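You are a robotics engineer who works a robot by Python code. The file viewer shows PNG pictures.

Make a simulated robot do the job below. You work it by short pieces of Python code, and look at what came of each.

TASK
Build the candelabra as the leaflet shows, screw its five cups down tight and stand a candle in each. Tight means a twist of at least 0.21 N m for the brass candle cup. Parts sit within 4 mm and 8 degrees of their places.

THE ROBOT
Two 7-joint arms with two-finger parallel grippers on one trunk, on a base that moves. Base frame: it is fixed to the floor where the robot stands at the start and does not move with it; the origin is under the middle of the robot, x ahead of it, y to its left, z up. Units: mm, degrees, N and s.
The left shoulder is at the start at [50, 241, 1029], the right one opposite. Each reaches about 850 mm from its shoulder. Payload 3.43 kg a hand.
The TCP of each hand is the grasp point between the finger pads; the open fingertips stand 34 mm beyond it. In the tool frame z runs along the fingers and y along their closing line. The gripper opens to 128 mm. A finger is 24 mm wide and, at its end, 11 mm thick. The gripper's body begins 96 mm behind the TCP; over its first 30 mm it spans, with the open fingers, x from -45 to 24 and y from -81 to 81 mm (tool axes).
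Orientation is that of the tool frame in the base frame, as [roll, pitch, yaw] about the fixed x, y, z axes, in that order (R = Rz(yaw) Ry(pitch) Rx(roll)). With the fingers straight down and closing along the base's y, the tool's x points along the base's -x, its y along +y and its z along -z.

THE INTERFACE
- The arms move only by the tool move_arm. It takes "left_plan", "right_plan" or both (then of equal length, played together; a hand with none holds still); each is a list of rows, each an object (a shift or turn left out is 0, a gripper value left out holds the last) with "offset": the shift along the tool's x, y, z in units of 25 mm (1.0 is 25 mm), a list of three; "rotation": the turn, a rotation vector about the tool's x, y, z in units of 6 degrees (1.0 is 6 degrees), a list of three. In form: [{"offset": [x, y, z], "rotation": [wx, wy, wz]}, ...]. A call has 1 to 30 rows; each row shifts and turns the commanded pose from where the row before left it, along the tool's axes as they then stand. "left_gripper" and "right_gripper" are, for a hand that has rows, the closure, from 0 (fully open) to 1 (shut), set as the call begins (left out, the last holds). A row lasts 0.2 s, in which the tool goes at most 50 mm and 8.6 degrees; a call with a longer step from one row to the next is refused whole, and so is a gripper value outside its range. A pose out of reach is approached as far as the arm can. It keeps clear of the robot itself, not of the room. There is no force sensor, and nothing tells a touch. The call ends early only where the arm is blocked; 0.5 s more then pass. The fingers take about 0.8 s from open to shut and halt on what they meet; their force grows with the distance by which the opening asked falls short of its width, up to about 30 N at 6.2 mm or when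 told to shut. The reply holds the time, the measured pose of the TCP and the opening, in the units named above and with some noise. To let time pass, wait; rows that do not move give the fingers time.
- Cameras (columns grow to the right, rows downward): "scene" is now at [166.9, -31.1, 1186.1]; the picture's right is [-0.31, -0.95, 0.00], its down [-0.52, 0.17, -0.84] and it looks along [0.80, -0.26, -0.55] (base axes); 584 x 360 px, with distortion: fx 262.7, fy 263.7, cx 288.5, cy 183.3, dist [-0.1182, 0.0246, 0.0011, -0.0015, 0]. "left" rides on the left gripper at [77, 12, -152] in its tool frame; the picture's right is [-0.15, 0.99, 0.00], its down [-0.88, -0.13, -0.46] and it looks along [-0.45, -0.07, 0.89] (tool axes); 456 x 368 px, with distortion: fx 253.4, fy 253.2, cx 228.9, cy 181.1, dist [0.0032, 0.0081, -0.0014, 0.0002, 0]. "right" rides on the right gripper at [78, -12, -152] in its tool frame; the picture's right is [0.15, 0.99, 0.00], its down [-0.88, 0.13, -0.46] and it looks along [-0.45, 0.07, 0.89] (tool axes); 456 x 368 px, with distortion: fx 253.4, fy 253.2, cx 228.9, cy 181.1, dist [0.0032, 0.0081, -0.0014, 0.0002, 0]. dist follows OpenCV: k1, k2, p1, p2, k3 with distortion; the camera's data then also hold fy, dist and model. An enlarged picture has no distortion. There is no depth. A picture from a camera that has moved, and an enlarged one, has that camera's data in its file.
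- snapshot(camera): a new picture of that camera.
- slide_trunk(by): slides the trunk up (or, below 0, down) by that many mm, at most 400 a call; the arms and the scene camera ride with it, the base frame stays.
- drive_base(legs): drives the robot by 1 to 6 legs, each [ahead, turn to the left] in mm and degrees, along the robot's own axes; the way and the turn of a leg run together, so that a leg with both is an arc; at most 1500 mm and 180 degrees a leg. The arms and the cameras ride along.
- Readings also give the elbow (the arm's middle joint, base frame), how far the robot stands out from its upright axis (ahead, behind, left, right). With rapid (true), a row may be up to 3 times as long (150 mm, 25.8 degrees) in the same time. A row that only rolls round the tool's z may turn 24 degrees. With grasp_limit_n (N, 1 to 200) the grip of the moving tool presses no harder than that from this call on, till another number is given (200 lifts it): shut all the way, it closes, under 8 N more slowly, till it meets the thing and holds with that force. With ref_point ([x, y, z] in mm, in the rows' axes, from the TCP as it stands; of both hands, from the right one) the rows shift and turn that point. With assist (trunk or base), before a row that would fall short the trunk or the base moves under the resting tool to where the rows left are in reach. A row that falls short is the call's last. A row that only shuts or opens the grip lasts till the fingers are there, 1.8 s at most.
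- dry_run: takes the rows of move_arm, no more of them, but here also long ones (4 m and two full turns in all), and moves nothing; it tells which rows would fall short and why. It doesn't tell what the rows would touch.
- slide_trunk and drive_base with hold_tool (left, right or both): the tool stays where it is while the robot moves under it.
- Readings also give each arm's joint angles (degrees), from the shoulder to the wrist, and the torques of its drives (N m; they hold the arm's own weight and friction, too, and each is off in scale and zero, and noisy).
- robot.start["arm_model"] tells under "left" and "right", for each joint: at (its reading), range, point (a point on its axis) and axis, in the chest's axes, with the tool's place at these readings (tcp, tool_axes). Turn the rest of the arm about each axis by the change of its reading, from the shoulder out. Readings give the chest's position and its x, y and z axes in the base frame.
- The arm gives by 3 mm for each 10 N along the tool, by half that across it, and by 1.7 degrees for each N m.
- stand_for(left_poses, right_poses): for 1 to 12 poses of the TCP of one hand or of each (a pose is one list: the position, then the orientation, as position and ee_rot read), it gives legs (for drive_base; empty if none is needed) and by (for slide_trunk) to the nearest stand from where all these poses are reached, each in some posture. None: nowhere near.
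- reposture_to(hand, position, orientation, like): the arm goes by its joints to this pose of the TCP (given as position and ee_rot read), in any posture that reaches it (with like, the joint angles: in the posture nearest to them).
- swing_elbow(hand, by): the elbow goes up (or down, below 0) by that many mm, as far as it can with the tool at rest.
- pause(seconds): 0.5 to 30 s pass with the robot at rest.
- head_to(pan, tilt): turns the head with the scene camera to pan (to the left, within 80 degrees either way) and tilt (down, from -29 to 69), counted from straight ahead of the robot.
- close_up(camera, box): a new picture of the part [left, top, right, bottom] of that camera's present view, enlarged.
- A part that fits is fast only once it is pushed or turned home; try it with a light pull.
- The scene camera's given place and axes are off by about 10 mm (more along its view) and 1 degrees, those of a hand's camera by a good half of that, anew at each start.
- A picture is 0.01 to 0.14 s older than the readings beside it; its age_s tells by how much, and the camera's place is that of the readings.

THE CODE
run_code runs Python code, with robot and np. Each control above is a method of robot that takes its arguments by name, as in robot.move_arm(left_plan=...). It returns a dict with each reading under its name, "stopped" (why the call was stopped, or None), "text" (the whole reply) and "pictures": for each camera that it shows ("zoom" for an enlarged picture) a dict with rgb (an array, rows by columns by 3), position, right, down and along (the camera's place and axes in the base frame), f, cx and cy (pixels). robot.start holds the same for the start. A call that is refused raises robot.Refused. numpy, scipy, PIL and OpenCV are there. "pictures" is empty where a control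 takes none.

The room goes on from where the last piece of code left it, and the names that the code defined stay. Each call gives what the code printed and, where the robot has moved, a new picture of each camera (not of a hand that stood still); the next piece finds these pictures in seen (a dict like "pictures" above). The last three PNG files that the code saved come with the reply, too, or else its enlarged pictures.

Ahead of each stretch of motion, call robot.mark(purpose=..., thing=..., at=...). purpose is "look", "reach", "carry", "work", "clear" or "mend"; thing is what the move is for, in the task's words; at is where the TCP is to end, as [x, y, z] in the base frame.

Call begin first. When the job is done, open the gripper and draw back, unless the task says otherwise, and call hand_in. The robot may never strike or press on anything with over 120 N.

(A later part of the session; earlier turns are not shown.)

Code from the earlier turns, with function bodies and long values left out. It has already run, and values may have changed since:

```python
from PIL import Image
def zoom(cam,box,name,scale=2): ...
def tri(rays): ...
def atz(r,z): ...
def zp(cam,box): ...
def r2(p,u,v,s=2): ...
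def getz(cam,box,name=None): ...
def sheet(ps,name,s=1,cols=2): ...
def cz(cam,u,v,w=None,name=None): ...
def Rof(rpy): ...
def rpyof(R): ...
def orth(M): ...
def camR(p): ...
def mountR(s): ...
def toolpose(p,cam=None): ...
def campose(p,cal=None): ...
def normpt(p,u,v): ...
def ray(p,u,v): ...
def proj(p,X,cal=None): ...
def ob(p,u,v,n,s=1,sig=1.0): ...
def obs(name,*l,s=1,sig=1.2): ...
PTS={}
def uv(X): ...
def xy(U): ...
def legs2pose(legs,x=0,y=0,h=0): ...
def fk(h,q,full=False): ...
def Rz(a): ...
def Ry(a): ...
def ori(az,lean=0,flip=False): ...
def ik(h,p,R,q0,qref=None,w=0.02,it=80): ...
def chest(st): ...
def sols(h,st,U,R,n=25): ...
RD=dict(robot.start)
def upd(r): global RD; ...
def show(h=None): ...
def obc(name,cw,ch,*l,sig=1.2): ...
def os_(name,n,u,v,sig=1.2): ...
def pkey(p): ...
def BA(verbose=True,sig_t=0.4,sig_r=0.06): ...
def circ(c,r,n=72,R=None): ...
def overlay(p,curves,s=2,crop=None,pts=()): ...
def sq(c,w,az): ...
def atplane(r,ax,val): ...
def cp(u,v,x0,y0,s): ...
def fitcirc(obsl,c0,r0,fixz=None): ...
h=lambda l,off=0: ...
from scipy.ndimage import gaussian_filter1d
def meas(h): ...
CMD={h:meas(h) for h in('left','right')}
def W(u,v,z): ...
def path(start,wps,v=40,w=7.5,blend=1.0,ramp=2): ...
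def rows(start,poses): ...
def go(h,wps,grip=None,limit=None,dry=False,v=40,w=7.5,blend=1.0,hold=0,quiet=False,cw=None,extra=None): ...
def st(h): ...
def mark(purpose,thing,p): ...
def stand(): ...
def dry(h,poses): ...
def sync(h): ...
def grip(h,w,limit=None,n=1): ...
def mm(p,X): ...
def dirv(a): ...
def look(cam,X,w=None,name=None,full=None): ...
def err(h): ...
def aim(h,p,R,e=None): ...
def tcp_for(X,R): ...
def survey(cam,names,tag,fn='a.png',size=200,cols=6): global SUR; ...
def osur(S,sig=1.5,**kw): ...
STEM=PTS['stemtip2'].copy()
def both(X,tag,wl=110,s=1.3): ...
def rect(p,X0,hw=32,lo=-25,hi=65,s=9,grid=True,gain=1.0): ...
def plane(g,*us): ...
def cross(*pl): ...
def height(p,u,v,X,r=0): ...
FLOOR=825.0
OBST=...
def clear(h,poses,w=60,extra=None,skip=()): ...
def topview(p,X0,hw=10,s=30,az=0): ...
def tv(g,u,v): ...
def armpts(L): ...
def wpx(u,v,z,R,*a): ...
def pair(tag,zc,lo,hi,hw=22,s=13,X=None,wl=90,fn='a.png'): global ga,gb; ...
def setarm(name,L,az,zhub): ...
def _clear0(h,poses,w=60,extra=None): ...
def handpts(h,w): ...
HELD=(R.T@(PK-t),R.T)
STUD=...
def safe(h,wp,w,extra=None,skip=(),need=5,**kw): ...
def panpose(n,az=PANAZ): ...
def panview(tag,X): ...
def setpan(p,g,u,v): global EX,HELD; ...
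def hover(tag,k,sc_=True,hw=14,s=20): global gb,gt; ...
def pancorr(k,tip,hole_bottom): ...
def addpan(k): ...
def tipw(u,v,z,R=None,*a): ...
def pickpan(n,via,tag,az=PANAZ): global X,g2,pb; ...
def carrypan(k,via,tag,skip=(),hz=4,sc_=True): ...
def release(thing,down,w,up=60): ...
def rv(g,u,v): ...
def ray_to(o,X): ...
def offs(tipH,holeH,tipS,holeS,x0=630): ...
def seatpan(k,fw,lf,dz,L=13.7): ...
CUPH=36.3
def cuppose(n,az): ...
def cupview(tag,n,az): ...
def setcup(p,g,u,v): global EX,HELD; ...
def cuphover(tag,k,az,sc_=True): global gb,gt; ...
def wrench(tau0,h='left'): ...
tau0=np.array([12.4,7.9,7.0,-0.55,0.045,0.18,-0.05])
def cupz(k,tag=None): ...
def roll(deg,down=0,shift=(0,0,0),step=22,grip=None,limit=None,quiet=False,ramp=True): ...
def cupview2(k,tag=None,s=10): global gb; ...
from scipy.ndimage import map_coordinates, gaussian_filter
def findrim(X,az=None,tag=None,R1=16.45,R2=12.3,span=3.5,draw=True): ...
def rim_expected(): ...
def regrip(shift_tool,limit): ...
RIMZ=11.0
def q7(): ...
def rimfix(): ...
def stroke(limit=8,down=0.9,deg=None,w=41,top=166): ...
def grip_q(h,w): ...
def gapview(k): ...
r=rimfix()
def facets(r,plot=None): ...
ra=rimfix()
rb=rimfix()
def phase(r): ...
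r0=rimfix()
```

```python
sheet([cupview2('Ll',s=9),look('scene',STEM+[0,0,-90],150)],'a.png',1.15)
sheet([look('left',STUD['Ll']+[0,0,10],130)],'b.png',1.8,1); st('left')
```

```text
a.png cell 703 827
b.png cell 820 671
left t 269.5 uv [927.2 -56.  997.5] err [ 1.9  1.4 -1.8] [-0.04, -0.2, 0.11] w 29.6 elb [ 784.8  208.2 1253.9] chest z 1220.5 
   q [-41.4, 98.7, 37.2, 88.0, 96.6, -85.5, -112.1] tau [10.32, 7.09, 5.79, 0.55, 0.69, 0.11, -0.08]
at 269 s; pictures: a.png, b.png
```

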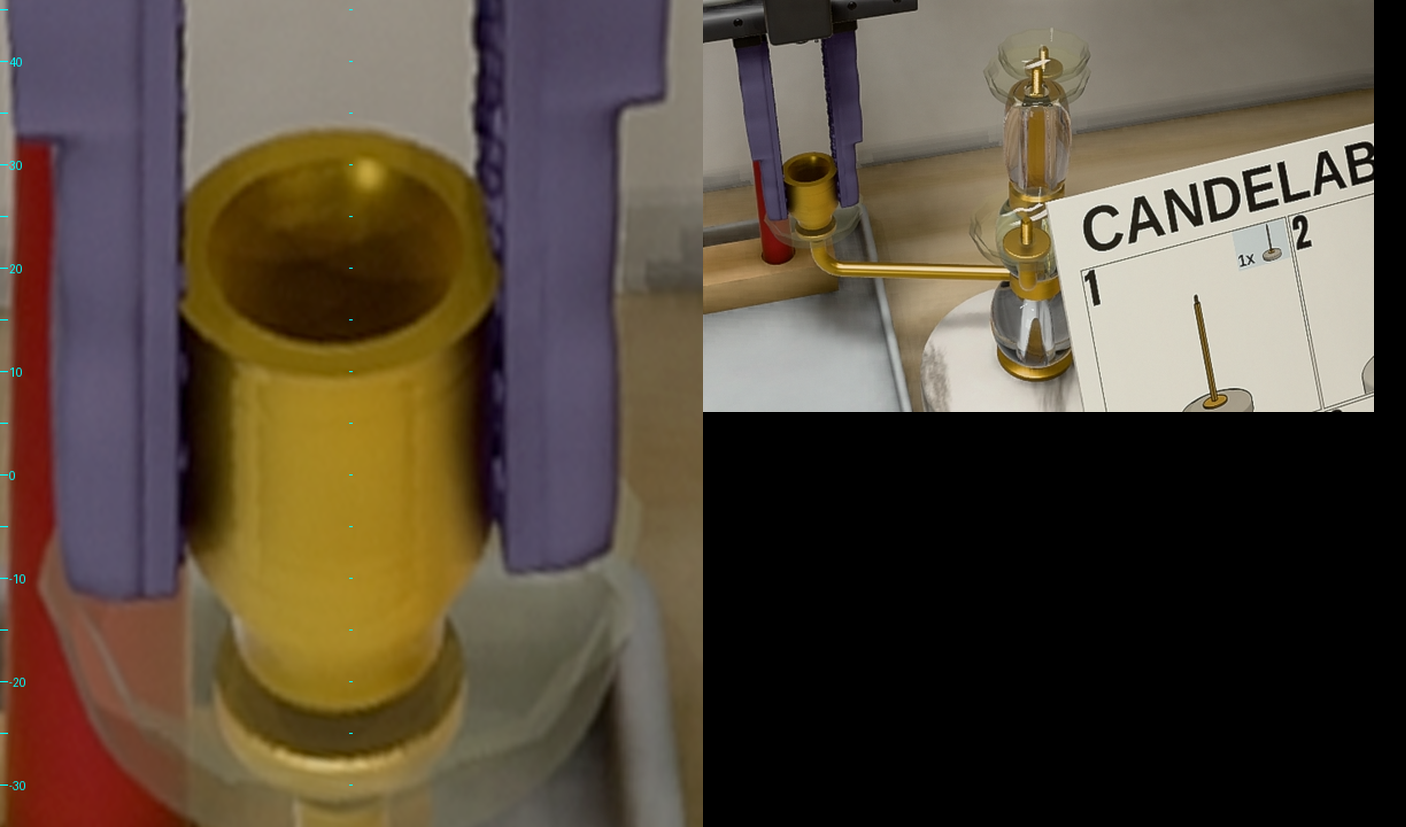

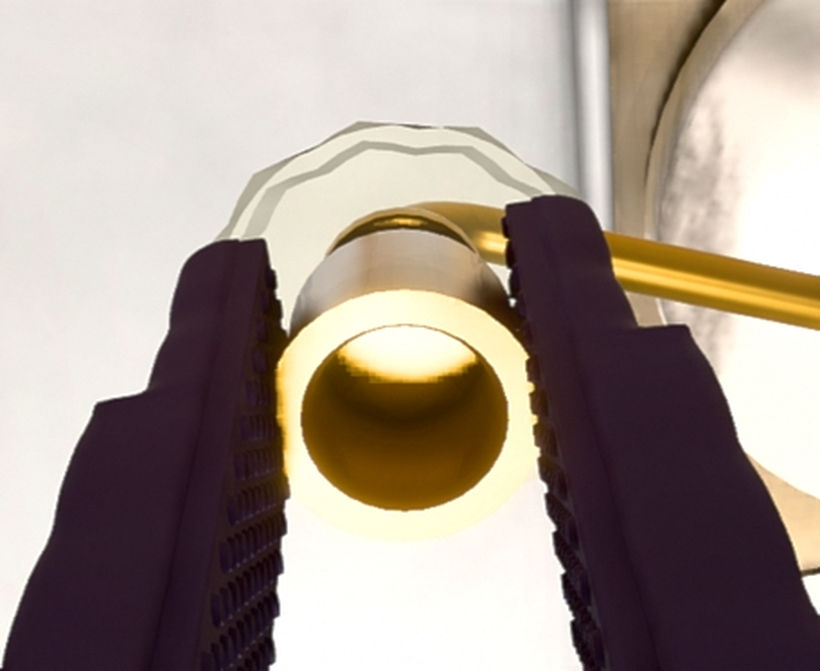

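```python
grip_q('left',41); print('free',RD['left_joint torques'],wrench(tau0))
r=rimfix(); print('rim',r['tool'],r['tool2'],'k %.3f'%r['k'],r['score']); sheet([r['im'],cupview2('Ll',s=6)],'a.png')
```

```text
free [11.36, 7.62, 6.87, -0.55, 0.13, 0.23, -0.02] (array([0.2, 0.3, 1.6]), 0.03)
rim [ 3.   2.5 11. ] [4.5 2.6 7.9] k 1.026 7.1828231397201865
a.png cell 408 480
at 270 s; pictures: scene, left, a.png
```

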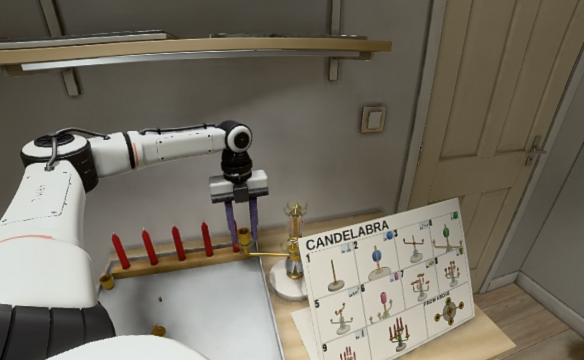

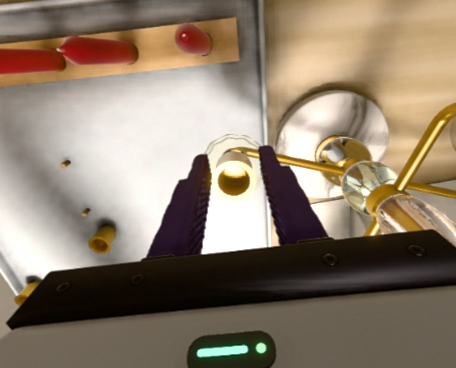

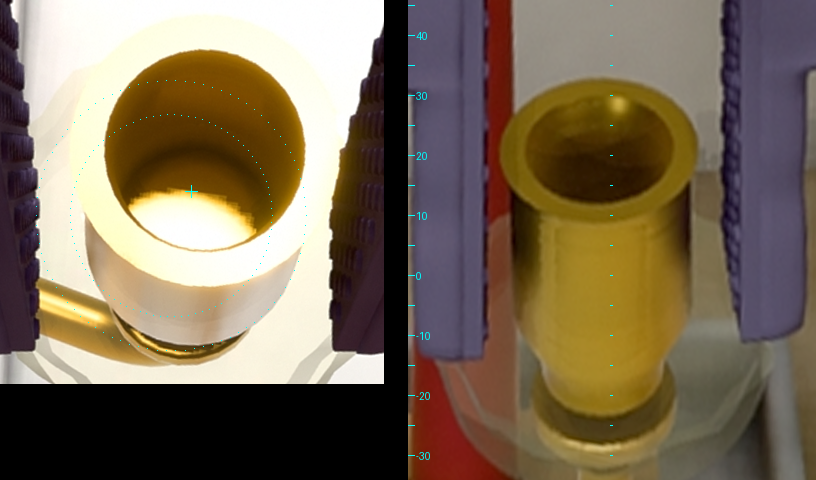

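```python
def rimfix(span=6.5,z=None):
    t,R=toolpose(dict(robot.snapshot(camera='left')['pictures']['left'],cam='left')); r=findrim(t+R@[0,0,z or RIMZ],span=span)
    o=campose(r['p'])[0]; Xc=o+(r['X']-o)*1.007/r['k']; r['tool2']=r['R'].T@(Xc-r['t']); return r
r=rimfix(); print('rim',r['tool'],r['tool2'],'k %.3f'%r['k'],r['score'],phase(r))
assert r['score']>10
p0,R0=CMD['left']; p1=p0+R0@np.r_[r['tool2'][:2]*0.9,-2]
go('left',[(p1,R0)],v=3,blend=0,quiet=True)
upd(robot.move_arm(left_plan=[{}],left_gripper=1.0,grasp_limit_n=200)); st('left'); r=rimfix(); print(r['tool2'],phase(r))
for i in range(7):
    roll(0.6,quiet=True); T=RD['left_joint torques'][6]; r1=rimfix(3); print(i,'q7',q7(),'tau7',T,'w',RD['left_width'],wrench(tau0)[0],[x[3] for x in phase(r1)],r1['tool'])
```

```text
rim [-5.2 -1.6 11. ] [-3.4 -1.3  7.3] k 1.029 16.06439207663434 [('out', 101, np.float64(0.033), -3.98), ('in', 442, np.float64(0.02), -3.41)]
left t 271.7 uv [923.2 -54.9 999.1] err [ 1.   1.4 -2.2] [-0.24, -0.15, 0.01] w 29.3 elb [ 780.8  208.7 1252.2] chest z 1220.5 
   q [-40.8, 98.0, 37.3, 89.0, 96.0, -86.1, -111.7] tau [11.98, 7.49, 6.64, -0.46, 0.02, 0.14, 0.03]
[-1.   0.1  8.8] [('out', 102, np.float64(0.033), -3.94), ('in', 462, np.float64(0.023), -3.62)]
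0 q7 -112.1 tau7 -0.09 w 29.1 [ 0.1 -0.3  0.9] [-4.42, -3.98] [-2.2 -0.  11. ]
1 q7 -112.8 tau7 -0.11 w 29.1 [ 0.9 -0.3  1.6] [-5.57, -4.53] [-2.2  0.2 11. ]
2 q7 -112.8 tau7 -0.12 w 29.1 [ 1.5 -0.8  0.9] [-5.06, -4.68] [-2.4 -0.  11. ]
3 q7 -114.0 tau7 -0.14 w 29.0 [ 1.4 -0.1  3.2] [5.53, 5.25] [-2.6 -0.1 11. ]
4 q7 -114.3 tau7 -0.15 w 29.0 [1.  0.1 2.4] [5.18, 5.49] [-2.3  0.1 11. ]
5 q7 -114.9 tau7 -0.18 w 29.0 [ 2.1 -0.2  3.4] [5.05, 5.07] [-2.7 -0.1 11. ]
6 q7 -115.7 tau7 -0.19 w 29.0 [2.2 0.7 4.3] [4.88, 4.36] [-2.8 -0.1 11. ]
at 275 s; pictures: scene, left, 776_zoom.png, 780_zoom.png, 784_zoom.png
```

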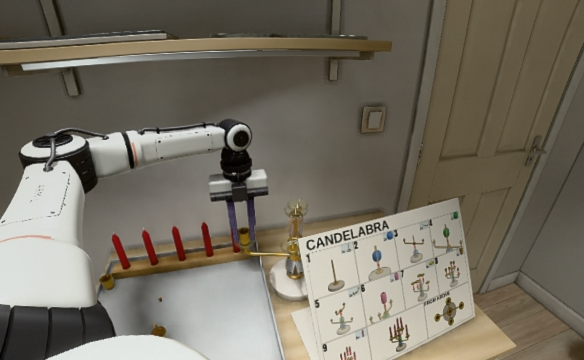

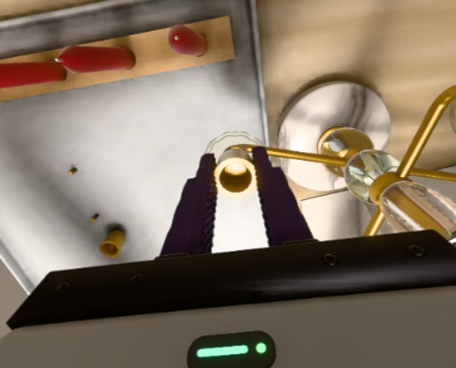

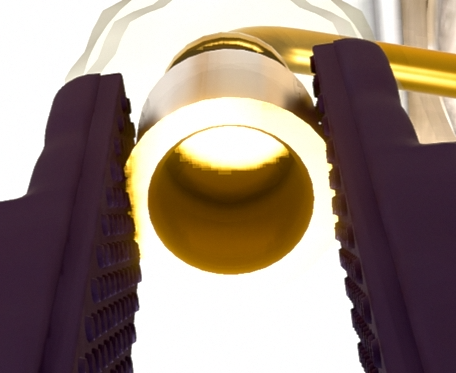

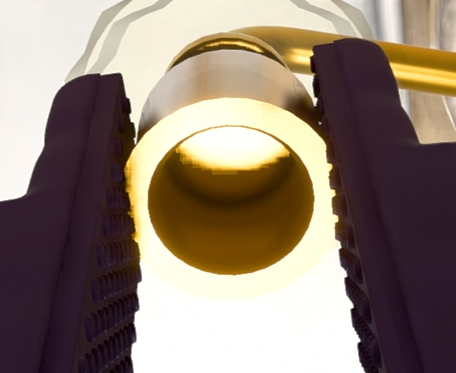

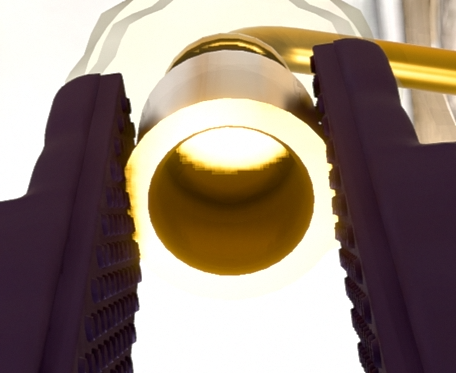

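```python
T7=-0.035
def ph(r):
    P=phase(r); z=sum(n*a*np.exp(32j*np.radians(x)) for _,n,a,x in P); return round(float(np.degrees(np.angle(z))/32),1)
for i in range(10):
    roll(4.5,quiet=True); T=T7-RD['left_joint torques'][6]; r1=rimfix(5); print(i,'q7',q7(),'T %.2f'%T,'w',RD['left_width'],wrench(tau0)[0],ph(r1),r1['tool'])
    if T>0.30 or abs(r1['tool'][0])>6 or q7()<-160: break
```

```text
0 q7 -119.8 T 0.21 w 29.0 [ 1.8 -2.7  1.8] 3.2 [-3.1 -0.  11. ]
1 q7 -124.1 T 0.27 w 29.0 [ 1.8 -3.   0.1] 3.3 [-3.2 -0.  11. ]
2 q7 -128.5 T 0.25 w 29.0 [ 1.9 -3.4  1.7] 2.9 [-3.2 -0.1 11. ]
3 q7 -133.1 T 0.30 w 29.0 [ 2.3 -4.   0. ] 2.7 [-3.2  0.  11. ]
4 q7 -137.8 T 0.30 w 29.0 [ 2.3 -3.4  1.6] 2.0 [-3.3  0.1 11. ]
5 q7 -142.9 T 0.29 w 29.0 [ 2.1 -5.3  1.5] 2.2 [-3.4  0.1 11. ]
6 q7 -146.4 T 0.30 w 29.0 [ 2.5 -5.6  0.9] 2.2 [-3.4  0.1 11. ]
7 q7 -151.2 T 0.26 w 29.0 [ 2.2 -5.   1.9] 2.0 [-3.4  0.1 11. ]
8 q7 -155.2 T 0.30 w 29.0 [ 1.1 -6.3 -0.9] 1.8 [-3.4  0.  11. ]
9 q7 -160.2 T 0.34 w 29.0 [ 1.2 -6.3 -0.7] 1.4 [-3.6  0.1 11. ]
at 280 s; pictures: scene, left, 817_zoom.png, 821_zoom.png, 825_zoom.png
```

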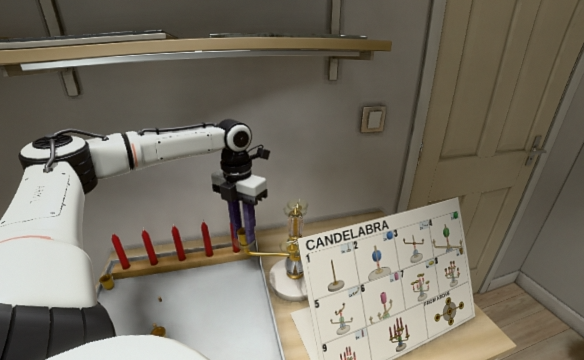

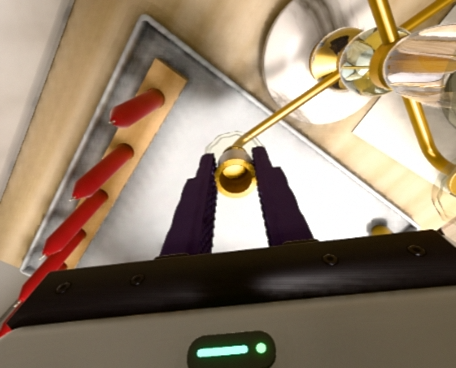

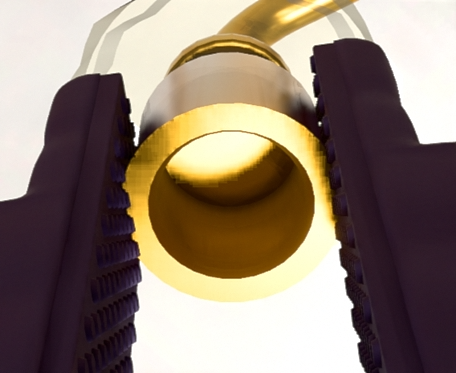

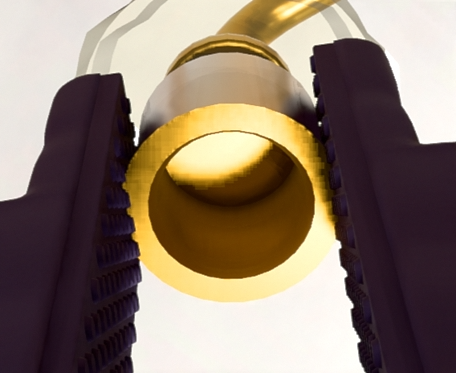

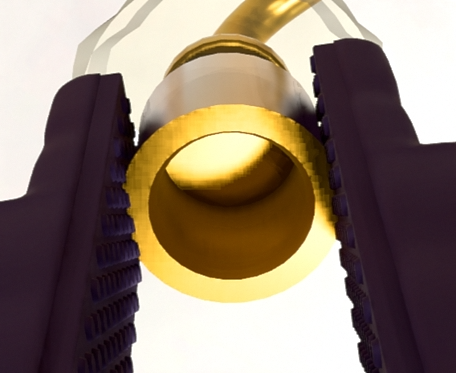

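```python
import inspect
show('left')
f_=robot.snapshot(camera='scene')['pictures']['scene']; f_['cam']='scene'
Image.fromarray(f_['rgb']).resize((1168,720),Image.BICUBIC).save('s.png')
L=[]
for k in ['C','Sn','Sf']:
    q=look('scene',STUD[k],None); L.append(rect(q,STUD[k],hw=16,lo=-25,hi=10,s=12,gain=1.2)[0])
X=W(775,157.5,FLOOR); q=look('scene',X+[0,0,18],None); j,gm=rect(q,X,hw=24,lo=-10,hi=46,s=8,gain=1.2); L.append(j)
sheet(L,'a.png',1,2)
```

```text
t 280.2 stand [252.7  39.4] -62.3 chest [254.8, -29.0, 1220.2] head [48.1, 27.1]
left uv [923.3 -57.8 998.6] rot [180.0, -0.3, -61.4] w 29.0 elbow [ 784.6  209.4 1251.3] 
   q [-41.7, 98.2, 38.2, 88.7, 96.2, -86.0, -160.2] tau [11.24, 6.86, 5.38, 0.07, -0.4, -1.48, -0.38]
a.png cell 384 448
at 280 s; pictures: s.png, a.png
```

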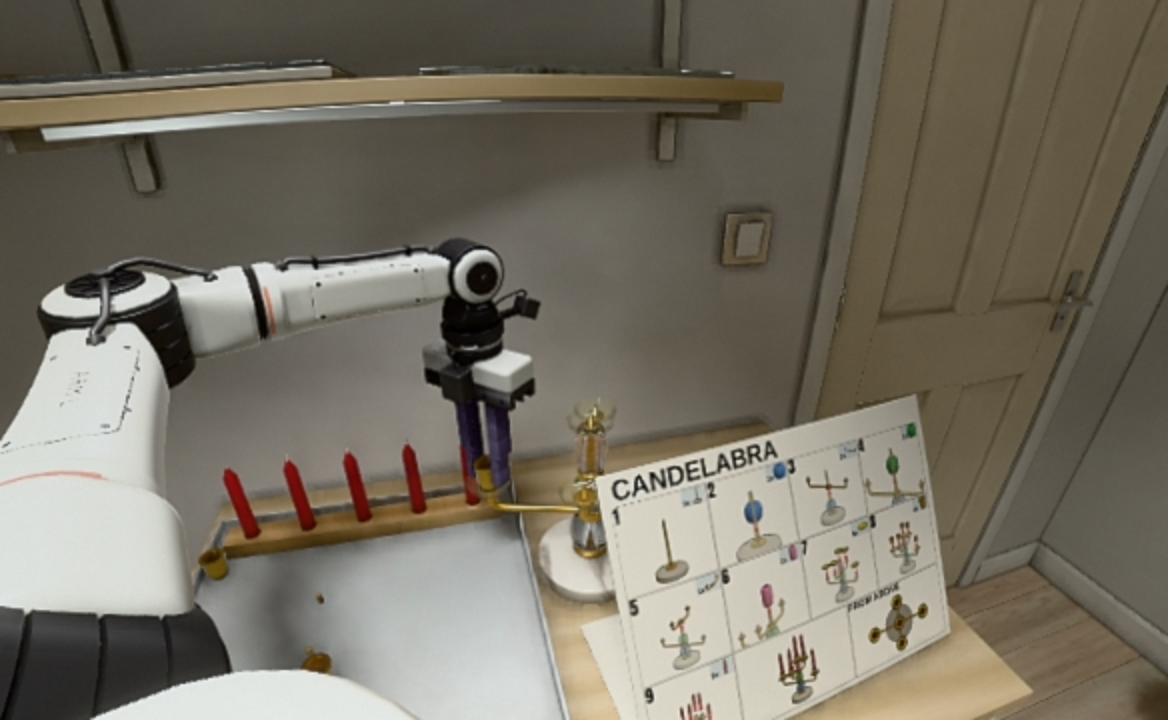

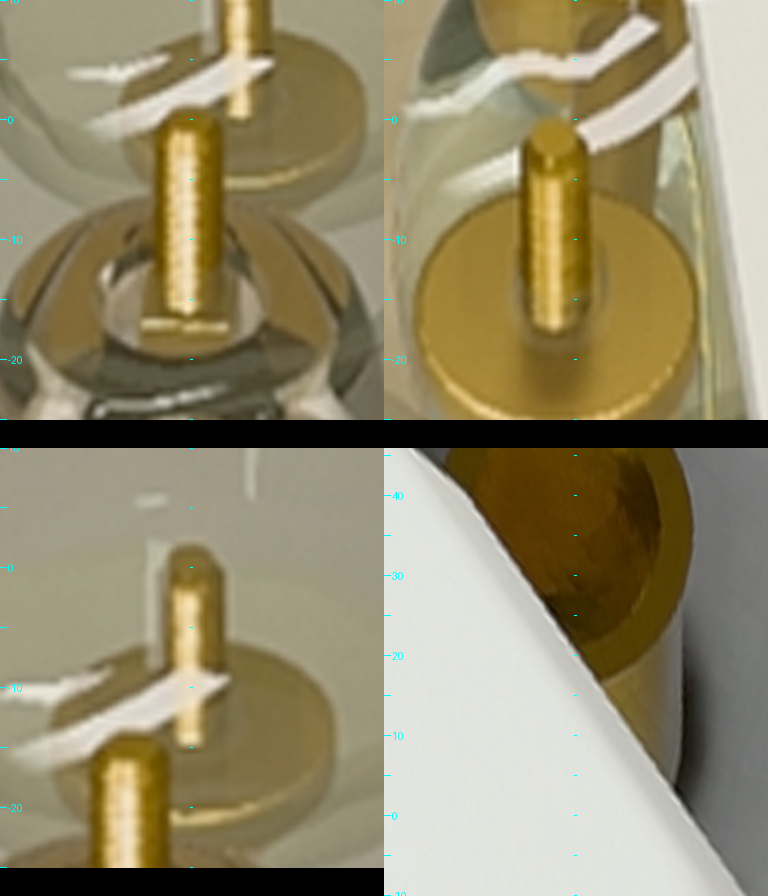

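```python
print([j['range'] for j in robot.start['arm_model']['left']['joints']] if 'joints' in robot.start['arm_model']['left'] else robot.start['arm_model']['left'])
def azof(R): return float(np.degrees(np.arctan2(*uv(-R[:,0])[1::-1])))
print(azof(CMD['left'][1]), azof(ori(83)), uv(CMD['left'][0]), CUPH, RIMZ)
PTS['cupM']=W(775,157.5,861.3)
```

```text
{'at': [113.54, 10.8, -77.98, 59.85, 103.22, -115.17, 54.58], 'range': [[-66.0, 170.0], [-23.0, 147.0], [-147.0, 147.0], [2.0, 144.0], [-164.0, 164.0], [-115.0, 115.0], [-172.0, 172.0]], 'point': [[50.0, 176.8, 0.0], [50.0, 241.2, 0.0], [133.7, 258.6, 36.5], [330.9, 280.0, 126.9], [396.1, 222.2, 171.9], [503.3, 71.9, 258.7], [503.3, 71.9, 203.7]], 'axis': [[0.0, -1.0, 0.0], [-0.3994, 0.0, 0.9168], [-0.9005, -0.1874, -0.3923], [0.4264, -0.2045, -0.8811], [-0.5257, 0.7366, -0.4254], [-0.8141, -0.5808, 0.0004], [0.0002, 0.0004, 1.0]], 'slides': [False, False, False, False, False, False, False], 'tcp': [503.3, 71.8, 22.7], 'tool_axes': [[-1.0, -0.0015, 0.0002], [-0.0015, 1.0, -0.0004], [-0.0002, -0.0004, -1.0]]}
133.3 83.0 [ 922.2  -56.3 1001.3] 36.3 11.0
at 280 s; pictures: none, as the robot has not moved
```

```python
AZ=azof(CMD['left'][1])-360   # unwound azimuth of the left hand
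def vpath(wps,az0=None,v=40,w=23.0,blend=1.0,start=None):
    "wps: (u,v,z_tcp,az[,speed]); upright hand"
    p0,R0=start or CMD['left']; az0=AZ if az0 is None else az0
    P=[np.r_[p0,az0]]+[np.r_[W(*x[:3]),x[3]] for x in wps]; T=[0]
    for i,x in enumerate(wps):
        vv=x[4] if len(x)>4 else v
        T.append(T[-1]+max(np.linalg.norm((P[i+1]-P[i])[:3])/vv,abs(P[i+1][3]-P[i][3])/w,1e-3))
    T=np.array(T); P=np.array(P); n=max(int(np.ceil(T[-1]+2*blend)),1); hw=max((n-T[-1])/2,1e-3); out=[]
    for k in range(1,n+1):
        t=np.clip(k-hw+np.linspace(-hw,hw,21),0,T[-1]); x=np.array([np.interp(t,T,P[:,j]).mean() for j in range(4)])
        if k==n: x=P[-1]
        out.append((x[:3],R0@Rz(az0-x[3])))
    return out
def zrows(start,poses):
    rw=rows(start,poses)
    for r in rw: r['rotation'][0]=r['rotation'][1]=0.0
    return rw
def vcheck(wps,w,extra=None,skip=(),need=5,**kw):
    ps=vpath(wps,**kw); c=clear('left',ps,w,extra,skip); rw=zrows(CMD['left'],ps if len(ps)<=30 else ps[1::2][:-1]+[ps[-1]])
    t=robot.dry_run(left_plan=rw)['text']; print(len(ps),'rows',dict(list(c.items())[:6]),t[:400])
    return not {k:v for k,v in c.items() if v[0]<need and k!='floor'} and t=='every row is in reach'
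def vgo(wps,grip=None,limit=None,quiet=False,**kw):
    global AZ
    ps=vpath(wps,**kw); rw=zrows(CMD['left'],ps)
    for i in range(0,len(rw),30):
        a={'left_plan':rw[i:i+30]}
        if grip is not None and i==0: a['left_gripper']=float(np.clip(1-grip/128,0,1))
        if limit is not None and i==0: a['grasp_limit_n']=limit
        r=upd(robot.move_arm(**a))
        if r['stopped']:
            CMD['left']=meas('left'); a1=azof(CMD['left'][1]); print('STOPPED',r['text']); AZ=None; return r
    CMD['left']=ps[-1]; AZ=wps[-1][3]
    if not quiet: st('left')
    return r
print(AZ, np.degrees(np.arccos(-CMD['left'][1][2,2])))
OBST['cupLl']=(922,-55,17,990,952); OBST['panLl']=(922,-55,29.5,964.3,951.3)
u0,v0,z0=uv(CMD['left'][0])
wp=[(u0,v0,z0+42,AZ+25,18),(850,60,1040,-90),(775,157.5,975,45),(775,157.5,FLOOR+CUPH+34+18,83,20)]
vcheck(wp,44,skip=('cupLl','panLl','Lend1'))
vcheck(wp+[(775,157.5,FLOOR+47,83,20)],44,skip=('cupLl','panLl','Lend1','cupM'))
```

```text
-226.7 2.699869328381916e-06
19 rows {'cupM': (18, 18.0)} every row is in reach
21 rows {'peg1': (12, 20.0), 'floor': (13, 20.0)} every row is in reach
at 280 s; pictures: scene
```

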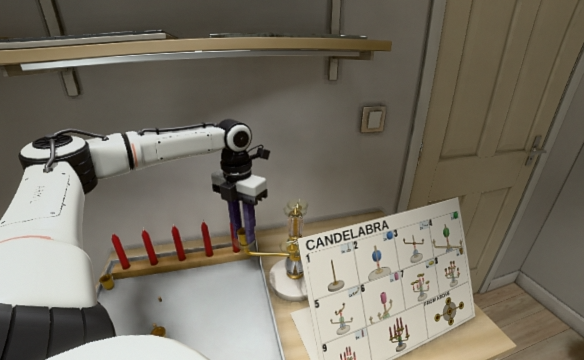

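```python
mark('clear','first cup',W(u0,v0,z0+42)); grip_q('left',46)
mark('reach','second cup',W(775,157.5,FLOOR+47))
vgo(wp)
r=findrim(W(775,157.5,FLOOR+CUPH),span=6); print(uv(r['X']),r['tool'],r['k'],r['score'])
sheet([r['im']],'a.png',1,1)
```

```text
Traceback (most recent call last):
  File "code125", line 3, in <module>
    vgo(wp)
    ~~~^^^^
  File "code124", line 30, in vgo
    r=upd(robot.move_arm(**a))
          ~~~~~~~~~~~~~~^^^^^
Refused: row 3 steps farther than a row can; nothing moved
at 281 s; pictures: scene, left
```

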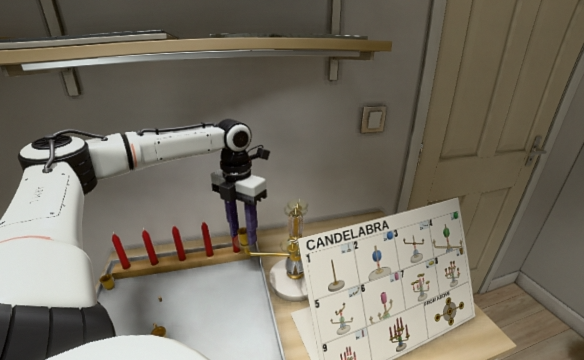

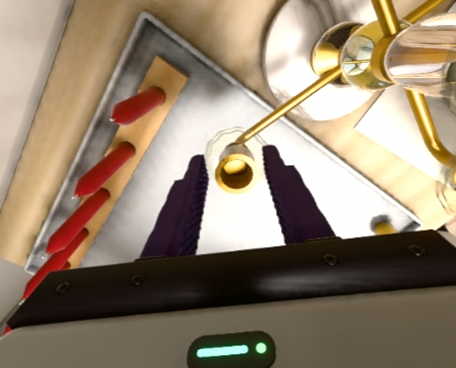

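```python
vpath.__defaults__=(None,40,8.4,1.0,None)
wp=[(u0,v0,z0+42,AZ+22,18),(850,60,1030,-150),(775,157.5,965,-98),(775,157.5,FLOOR+CUPH+34+18,-78,20)]
assert vcheck(wp,46,skip=('cupLl','panLl','Lend1'))
vcheck(wp+[(775,157.5,FLOOR+47,-78,20)],46,skip=('cupLl','panLl','Lend1','cupM'))
mark('reach','second cup',W(775,157.5,FLOOR+47))
vgo(wp)
r=findrim(W(775,157.5,FLOOR+CUPH),span=6); print(uv(r['X']),r['tool'],r['k'],r['score'])
sheet([r['im']],'a.png',1,1)
```

```text
20 rows {'cupM': (18, 19.0)} every row is in reach
22 rows {'peg1': (7, 20.5), 'floor': (13, 21.0)} every row is in reach
left t 285.5 uv [777.4 157.8 911.8] err [ 2.4  0.3 -1.5] [-0.11, -0.19, -0.09] w 46.4 elb [ 575.1  365.2 1071.1] chest z 1220.3 
   q [-53.6, 36.0, 64.7, 129.0, 65.7, -106.1, -28.1] tau [-2.26, 4.1, 4.96, 2.74, -0.04, 0.23, -0.01]
[775.2 159.5 861.3] [ 2.6 -3.4 50.1] 1.0046924864372873 19.987467684069195
a.png cell 384 384
at 285 s; pictures: scene, left, a.png
```

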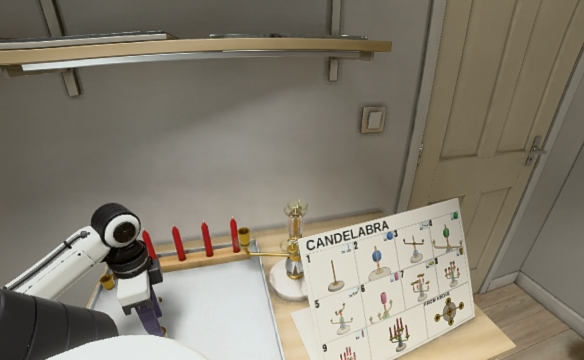

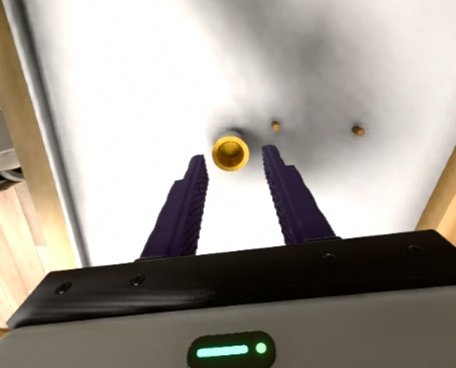

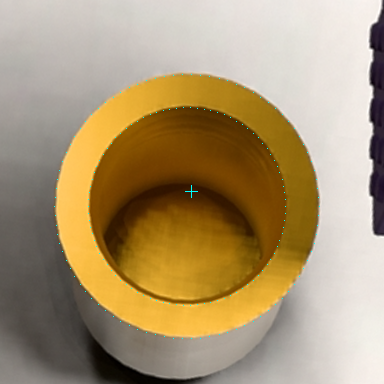

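```python
vgo([(775.2,159.5,FLOOR+47+8,-78,16),(775.2,159.5,FLOOR+47,-78,6)],grip=42)
r=rimfix(); print(uv(r['X']),r['tool'],r['tool2'],r['k'])
sheet([r['im']],'a.png',1,1)
```

```text
left t 286.9 uv [776.8 159.6 870.2] err [ 1.6  0.1 -1.8] [-0.11, -0.19, -0.09] w 42.3 elb [ 565.3  370.3 1065.7] chest z 1220.3 
   q [-53.6, 33.6, 58.0, 126.1, 60.2, -99.7, -30.5] tau [-2.86, 3.74, 5.0, 3.2, 0.0, 0.19, -0.07]
[773.4 158.5 859. ] [-1.5 -4.2 11. ] [-0.8 -4.1  9.4] 1.0162671604117839
a.png cell 384 384
at 287 s; pictures: scene, left, a.png
```

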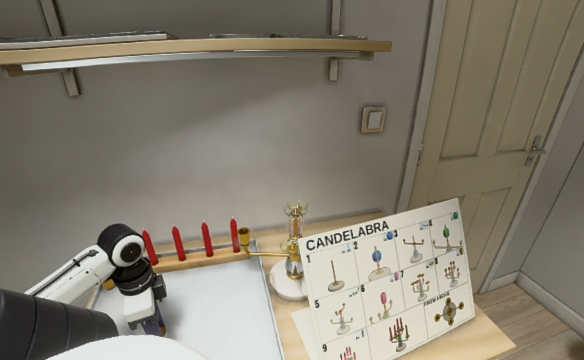

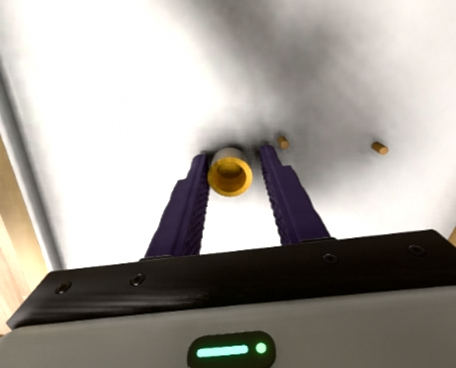

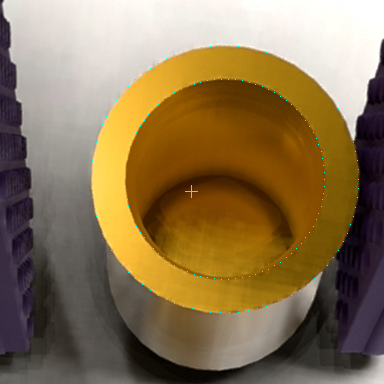

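```python
def closeon(sh,limit=8):
    p0,R0=CMD['left']; p1=p0+R0@np.array(sh,float)
    upd(robot.move_arm(left_plan=rows(CMD['left'],[(p1,R0)])+[{}]*5,left_gripper=1.0,grasp_limit_n=limit)); CMD['left']=(p1,R0); st('left')
closeon([-0.8,-4.1,-1.6])
r=rimfix(); print(uv(r['X']),r['tool'],r['tool2'],r['k'])
sheet([r['im']],'a.png',1,1)
```

```text
left t 288.2 uv [773.3 159.6 872.1] err [ 1.9  1.8 -1.5] [0.2, -0.01, -0.09] w 29.5 elb [ 561.7  368.4 1062.9] chest z 1220.3 
   q [-53.8, 33.4, 58.1, 127.0, 60.5, -100.4, -29.9] tau [-2.72, 3.51, 5.09, 3.53, -0.02, 0.25, -0.04]
[773.7 158.4 861.9] [-0.4  0.1 11. ] [-0.9  0.  12. ] 1.001299004990268
a.png cell 384 384
at 288 s; pictures: scene, left, a.png
```

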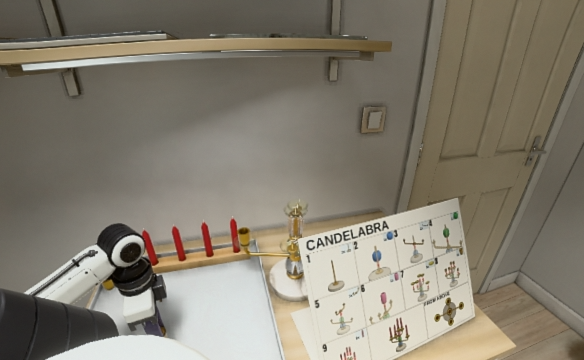

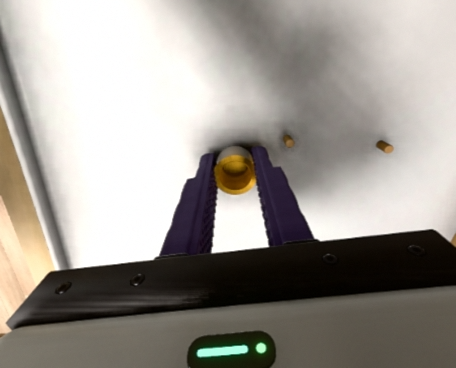

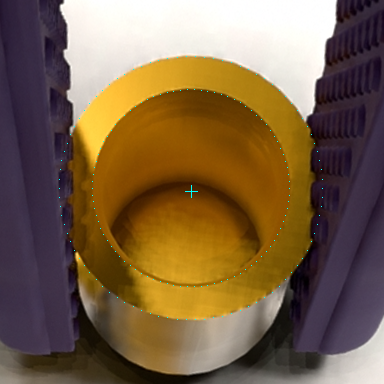

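```python
def heldcup(r):
    global HELD,EX
    HELD=(np.array([r['tool'][0],r['tool'][1],11+CUPH]),np.diag([1,-1,-1.]))
    EX=HELD[0]+np.r_[circ([0,0,0],10,12),circ([0,0,-9],15,16)]
heldcup(r); del OBST['cupM']
X=W(922,-55,965.3); q=look('scene',X+[0,0,5],None); j,gb=rect(q,X,hw=34,lo=-34,hi=46,s=10,gain=1.2)
X2=STUD['C']; q2=look('scene',X2,None); j2,g2=rect(q2,X2,hw=34,lo=-60,hi=20,s=10,gain=1.2)
sheet([j,j2],'a.png')
STUD['Lr']=W(844.5,-305.9,963.5); ul,vl,zl=uv(STUD['Lr'])
OBST['panLr']=(ul,vl,29.5,962,949); OBST['Lend0']=(ul,vl,3,963.5,909); OBST['Lend1']=(922,-55,12,963,909)
u0,v0,z0=uv(CMD['left'][0])
wp=[(u0,v0,z0+45,-72,22),(860,40,1065,-25),(935,-110,1097,10),(935,-225,1097,38),(ul+8,vl+5,1075,68,30),(ul,vl,zl+47.3+22,80,20),(ul,vl,zl+47.3+6,83,8)]
vcheck(wp,30,EX,skip=('Lend0',))
```

```text
a.png cell 680 800
26 rows {'panC': (0, 15.5), 'floor': (6, 0.0), 'panLr': (7, 25.0), 'pink': (16, 15.0), 'peg1': (19, 0.0), 'shelf': (20, 13.5)} every row is in reach
at 288 s; pictures: scene, a.png
```

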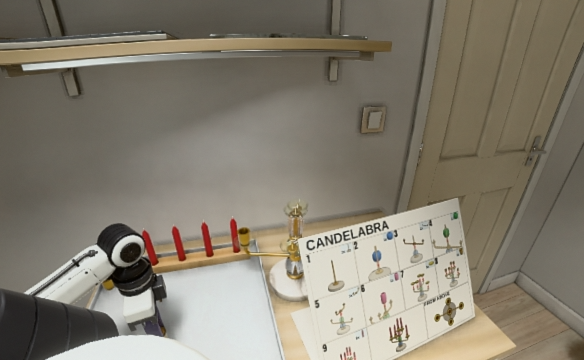

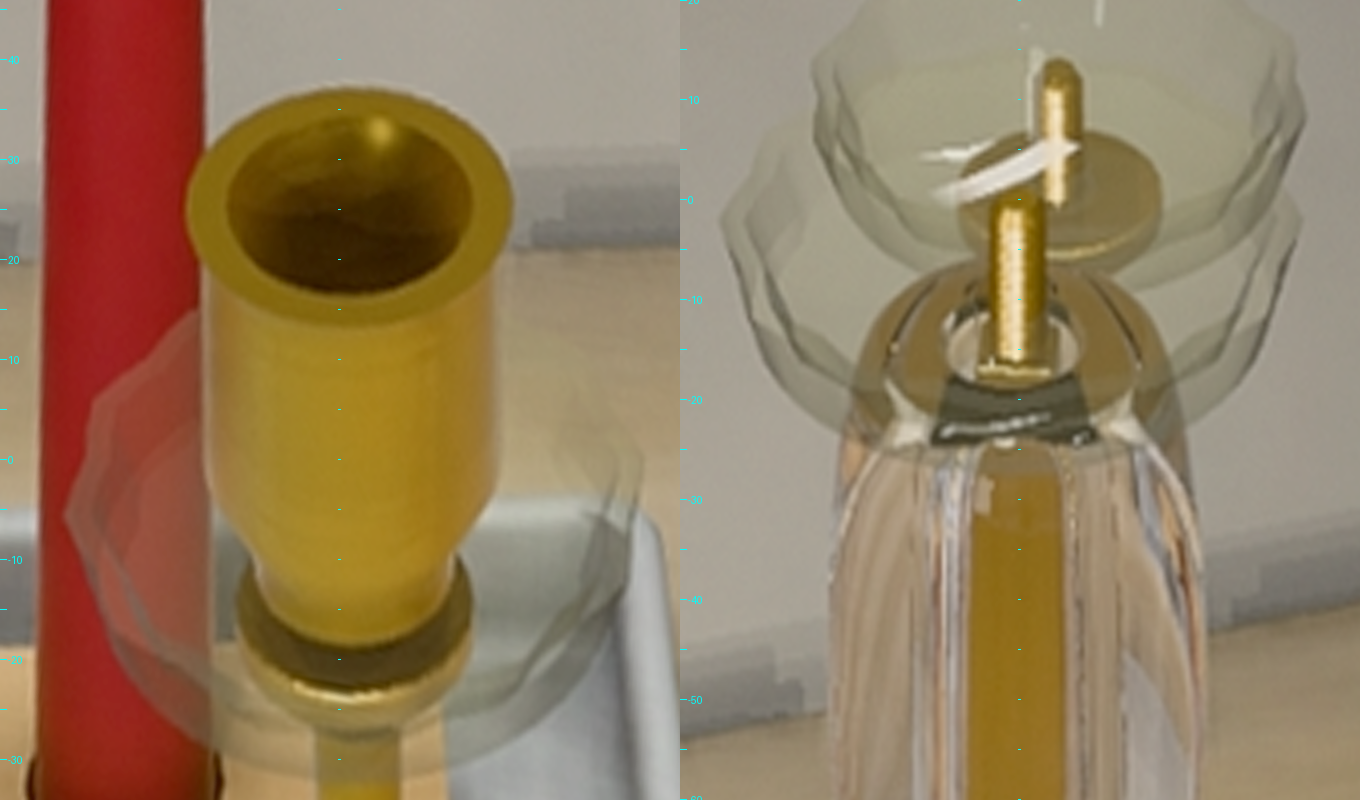

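```python
wp=[(u0,v0,z0+45,-72,22),(865,40,1065,-25),(950,-110,1097,10),(948,-235,1097,40),(ul+8,vl+3,1075,68,30),(ul,vl,zl+47.3+22,80,20),(ul,vl,zl+47.3+6,83,8)]
assert vcheck(wp,30,EX,skip=('Lend0',))
mark('carry','second cup',W(ul,vl,zl+47.3-8))
vgo(wp)
cuphover('c2a','Lr',83,sc_=False)
```

```text
26 rows {'floor': (6, 0.0), 'panLr': (7, 25.0), 'panC': (13, 15.0), 'shelf': (20, 13.0), 'peg1': (20, 0.0), 'Send0': (23, 15.5)} every row is in reach
left t 293.7 uv [ 844.3 -305.  1014.9] err [-0.2  0.9 -1.9] [0.07, -0.35, -0.19] w 0.0 elb [ 754.3  -28.2 1314.1] chest z 1218.9 
   q [-65.7, 144.7, 45.7, 60.4, 122.2, -76.2, 158.1] tau [22.36, 1.8, 4.61, -2.23, 0.08, 0.22, -0.05]
a.png cell 560 560
cup bottom by camera pose [ 844.5 -305.6  968.8] stud [ 844.5 -305.9  963.5]
at 294 s; pictures: scene, left, a.png
```

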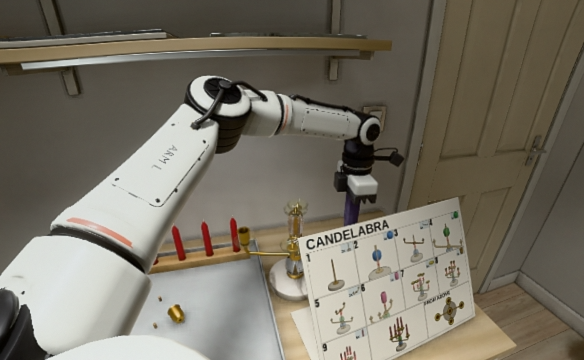

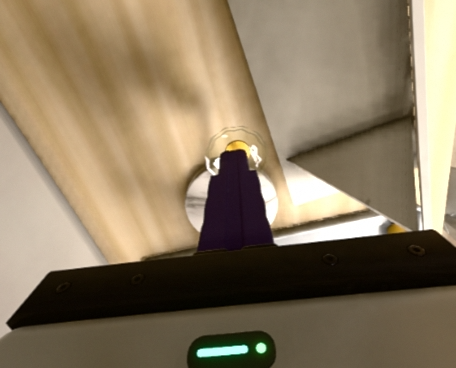

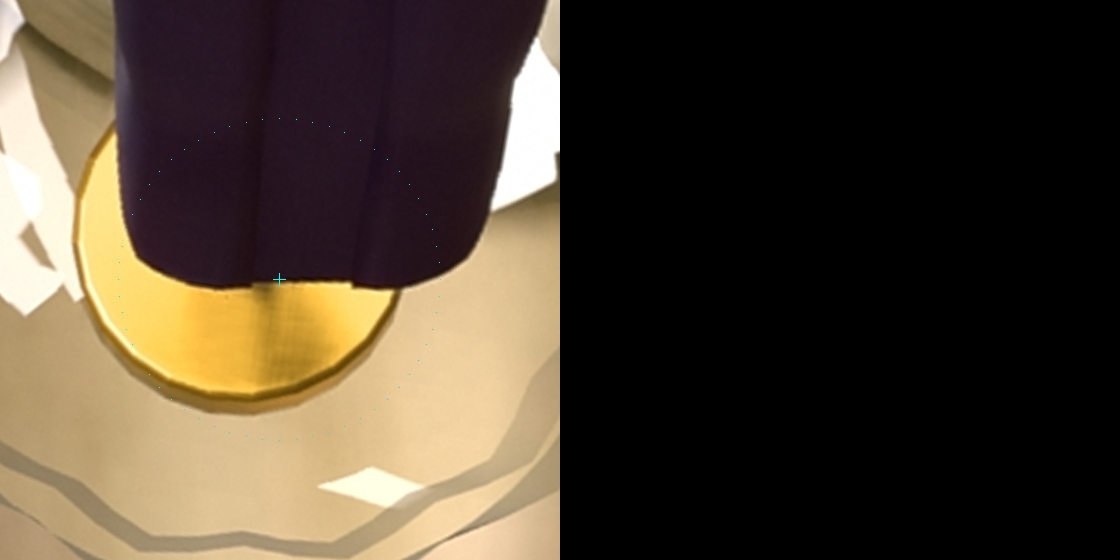

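```python
f_=robot.snapshot(camera='scene')['pictures']['scene']; f_['cam']='scene'
X=atz(ray(f_,176,314),FLOOR+15); print(uv(X))
q=look('scene',X,None); i,g=topview(q,X,hw=45,s=7,az=0)
z=robot.close_up(camera='scene',box=[110,250,290,360])['pictures']['zoom']
sheet([q['rgb'],i,z['rgb']],'a.png',1,2)
```

```text
[832.7 130.7 840. ]
a.png cell 630 630
at 294 s; pictures: a.png
```

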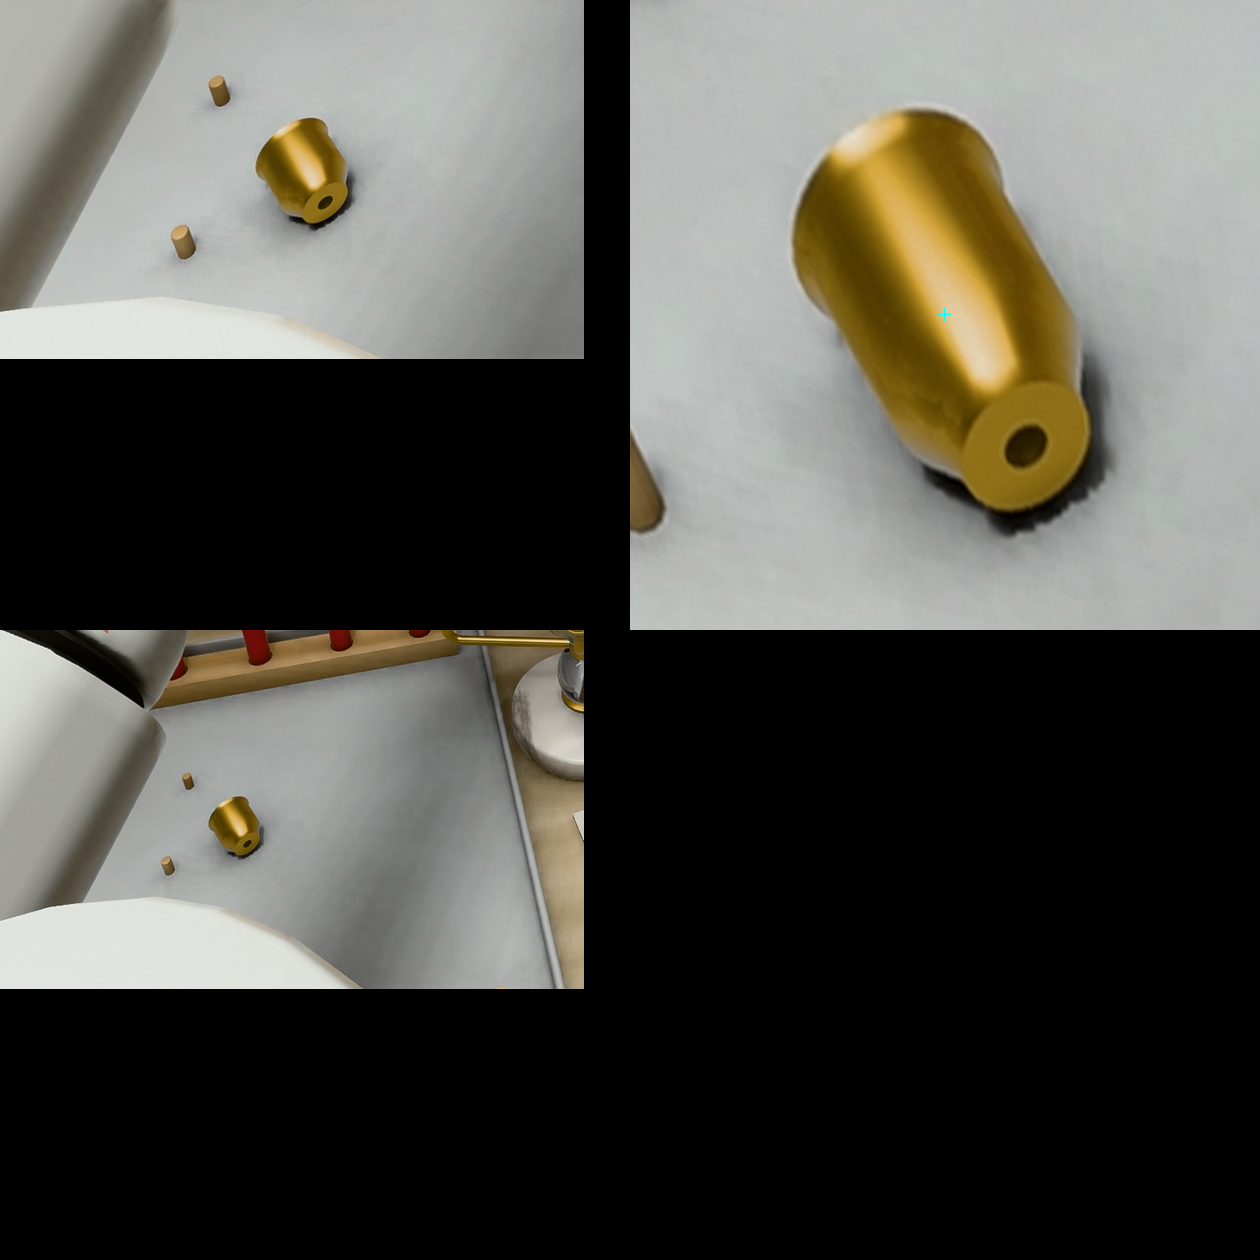

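```python
print('seat Lr',uv(tv(gt,237,237)))
Bc=tv(g,396,446); Mc=tv(g,267,205); print(uv(Bc),uv(Mc))
PHI=28.3; G=uv(Bc)[:2]+23*np.array(dirv(PHI)); print(G)
u0,v0,z0=uv(CMD['left'][0])
OBST['cupX']=(G[0]-4,G[1]-2,20,857)
for wp in ([(u0,v0,z0+45,80,22),(835,-240,1110,70),(835,-110,1110,55),(G[0],G[1]-30,975,35),(G[0],G[1],FLOOR+30+34+22,PHI,20)],
           [(u0,v0,z0+45,80,22),(948,-235,1097,70),(950,-110,1097,55),(G[0]+10,G[1]-30,975,35),(G[0],G[1],FLOOR+30+34+22,PHI,20)]):
    vcheck(wp,46,skip=())
```

```text
seat Lr [ 841.9 -302.5  949.5]
[813.9 119.  840. ] [848.4 137.4 840. ]
[834.2 129.9]
20 rows {'panC': (12, 5.5), 'stem': (15, 6.0), 'cupX': (20, 19.0), 'shelf': (24, 6.0), 'panLr': (25, 0.0), 'pink': (27, 5.5)} every row is in reach
21 rows {'panC': (1, 6.5), 'cupLl': (12, 12.0), 'pink': (18, 6.5), 'shelf': (20, 7.0), 'cupX': (20, 20.0), 'stem': (24, 6.5)} every row is in reach
at 294 s; pictures: scene
```

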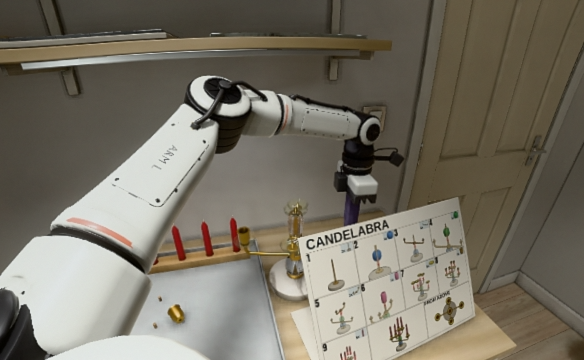

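```python
wp=[(u0,v0,z0+48,80,24),(828,-245,1118,70),(828,-110,1118,55),(G[0],G[1]-30,975,35),(G[0],G[1],FLOOR+30+34+22,PHI,20)]
print(vcheck(wp,46))
ps=vpath(wp); pick=(W(G[0],G[1],FLOOR+5+34),ori(PHI))
HELD=(np.array([-23,0,24.]),None)   # cup bottom in the tool frame (provisional)
print(ori(PHI)[:,0],uv(ori(PHI)[:,0]))
uc,vc,zc=uv(STUD['C'])
for AZP in(-60,-75,-90):
    Rp=ori(AZP,90); hb=np.array([23,0,24.])
    w2=[(pick[0]+[0,0,50],ori(PHI,10)),(W(840,60,1010),ori(0,45)),(W(860,-60,1120),ori(AZP+15,80)),(W(uc,vc,zc+25)-Rp@hb,Rp),(W(uc,vc,zc-8)-Rp@hb,Rp)]
    p2=path(pick,w2,v=60,w=12)
    print(AZP,len(p2),dry('left',ps[1::2]+[pick]+p2)[:300]); print(clear('left',path(pick,w2),30,None,('cupX',)))
```

```text
20 rows {'cupX': (20, 19.0), 'panC': (21, 5.5), 'stem': (25, 6.0), 'panLr': (26, 0.0), 'shelf': (27, 5.5), 'leaflet': (30, 0.0)} every row is in reach
True
[-1.  -0.2  0. ] [-0.9 -0.5  0. ]
-60 14 left hand would fall short: row 16, 17, 18, 19, 20, 21, 22, 23, 24, 25 (row 16: joint 4 at its end (1 is at the shoulder); short by 12.0 mm and 5.0 degrees; another posture of the arm reaches the last pose; with assist the robot looks for a place from which the rows are in reach)
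{'panC': (4, 20.0), 'stem': (9, 20.0), 'floor': (12, 0.0), 'pink': (18, 20.0), 'peg1': (23, 0.0), 'leaflet': (24, 19.5)}
-75 15 left hand would fall short: row 16, 17, 18, 19, 20, 21, 22, 23, 24, 25, 26 (row 16: joint 4 at its end (1 is at the shoulder); short by 12.0 mm and 5.0 degrees; another posture of the arm reaches the last pose; with assist the robot looks for a place from which the rows are in reach)
{'panC': (4, 21.0), 'stem': (9, 21.0), 'floor': (14, 0.0), 'pink': (18, 21.0), 'peg1': (23, 0.0)}
-90 16 left hand would fall short: row 16, 17, 18, 19, 20, 21, 22, 23, 24, 25, 26, 27 (row 16: joint 4 at its end (1 is at the shoulder); short by 13.0 mm and 5.0 degrees; another posture of the arm reaches the last pose; with assist the robot looks for a place from which the rows are in reach)
{'panC': (4, 23.0), 'stem': (9, 23.0), 'floor': (13, 0.0), 'pink': (18, 23.0), 'panLl': (21, 23.0), 'peg1': (23, 0.0), 'cupLl': (29, 23.0)}
at 294 s; pictures: scene
```

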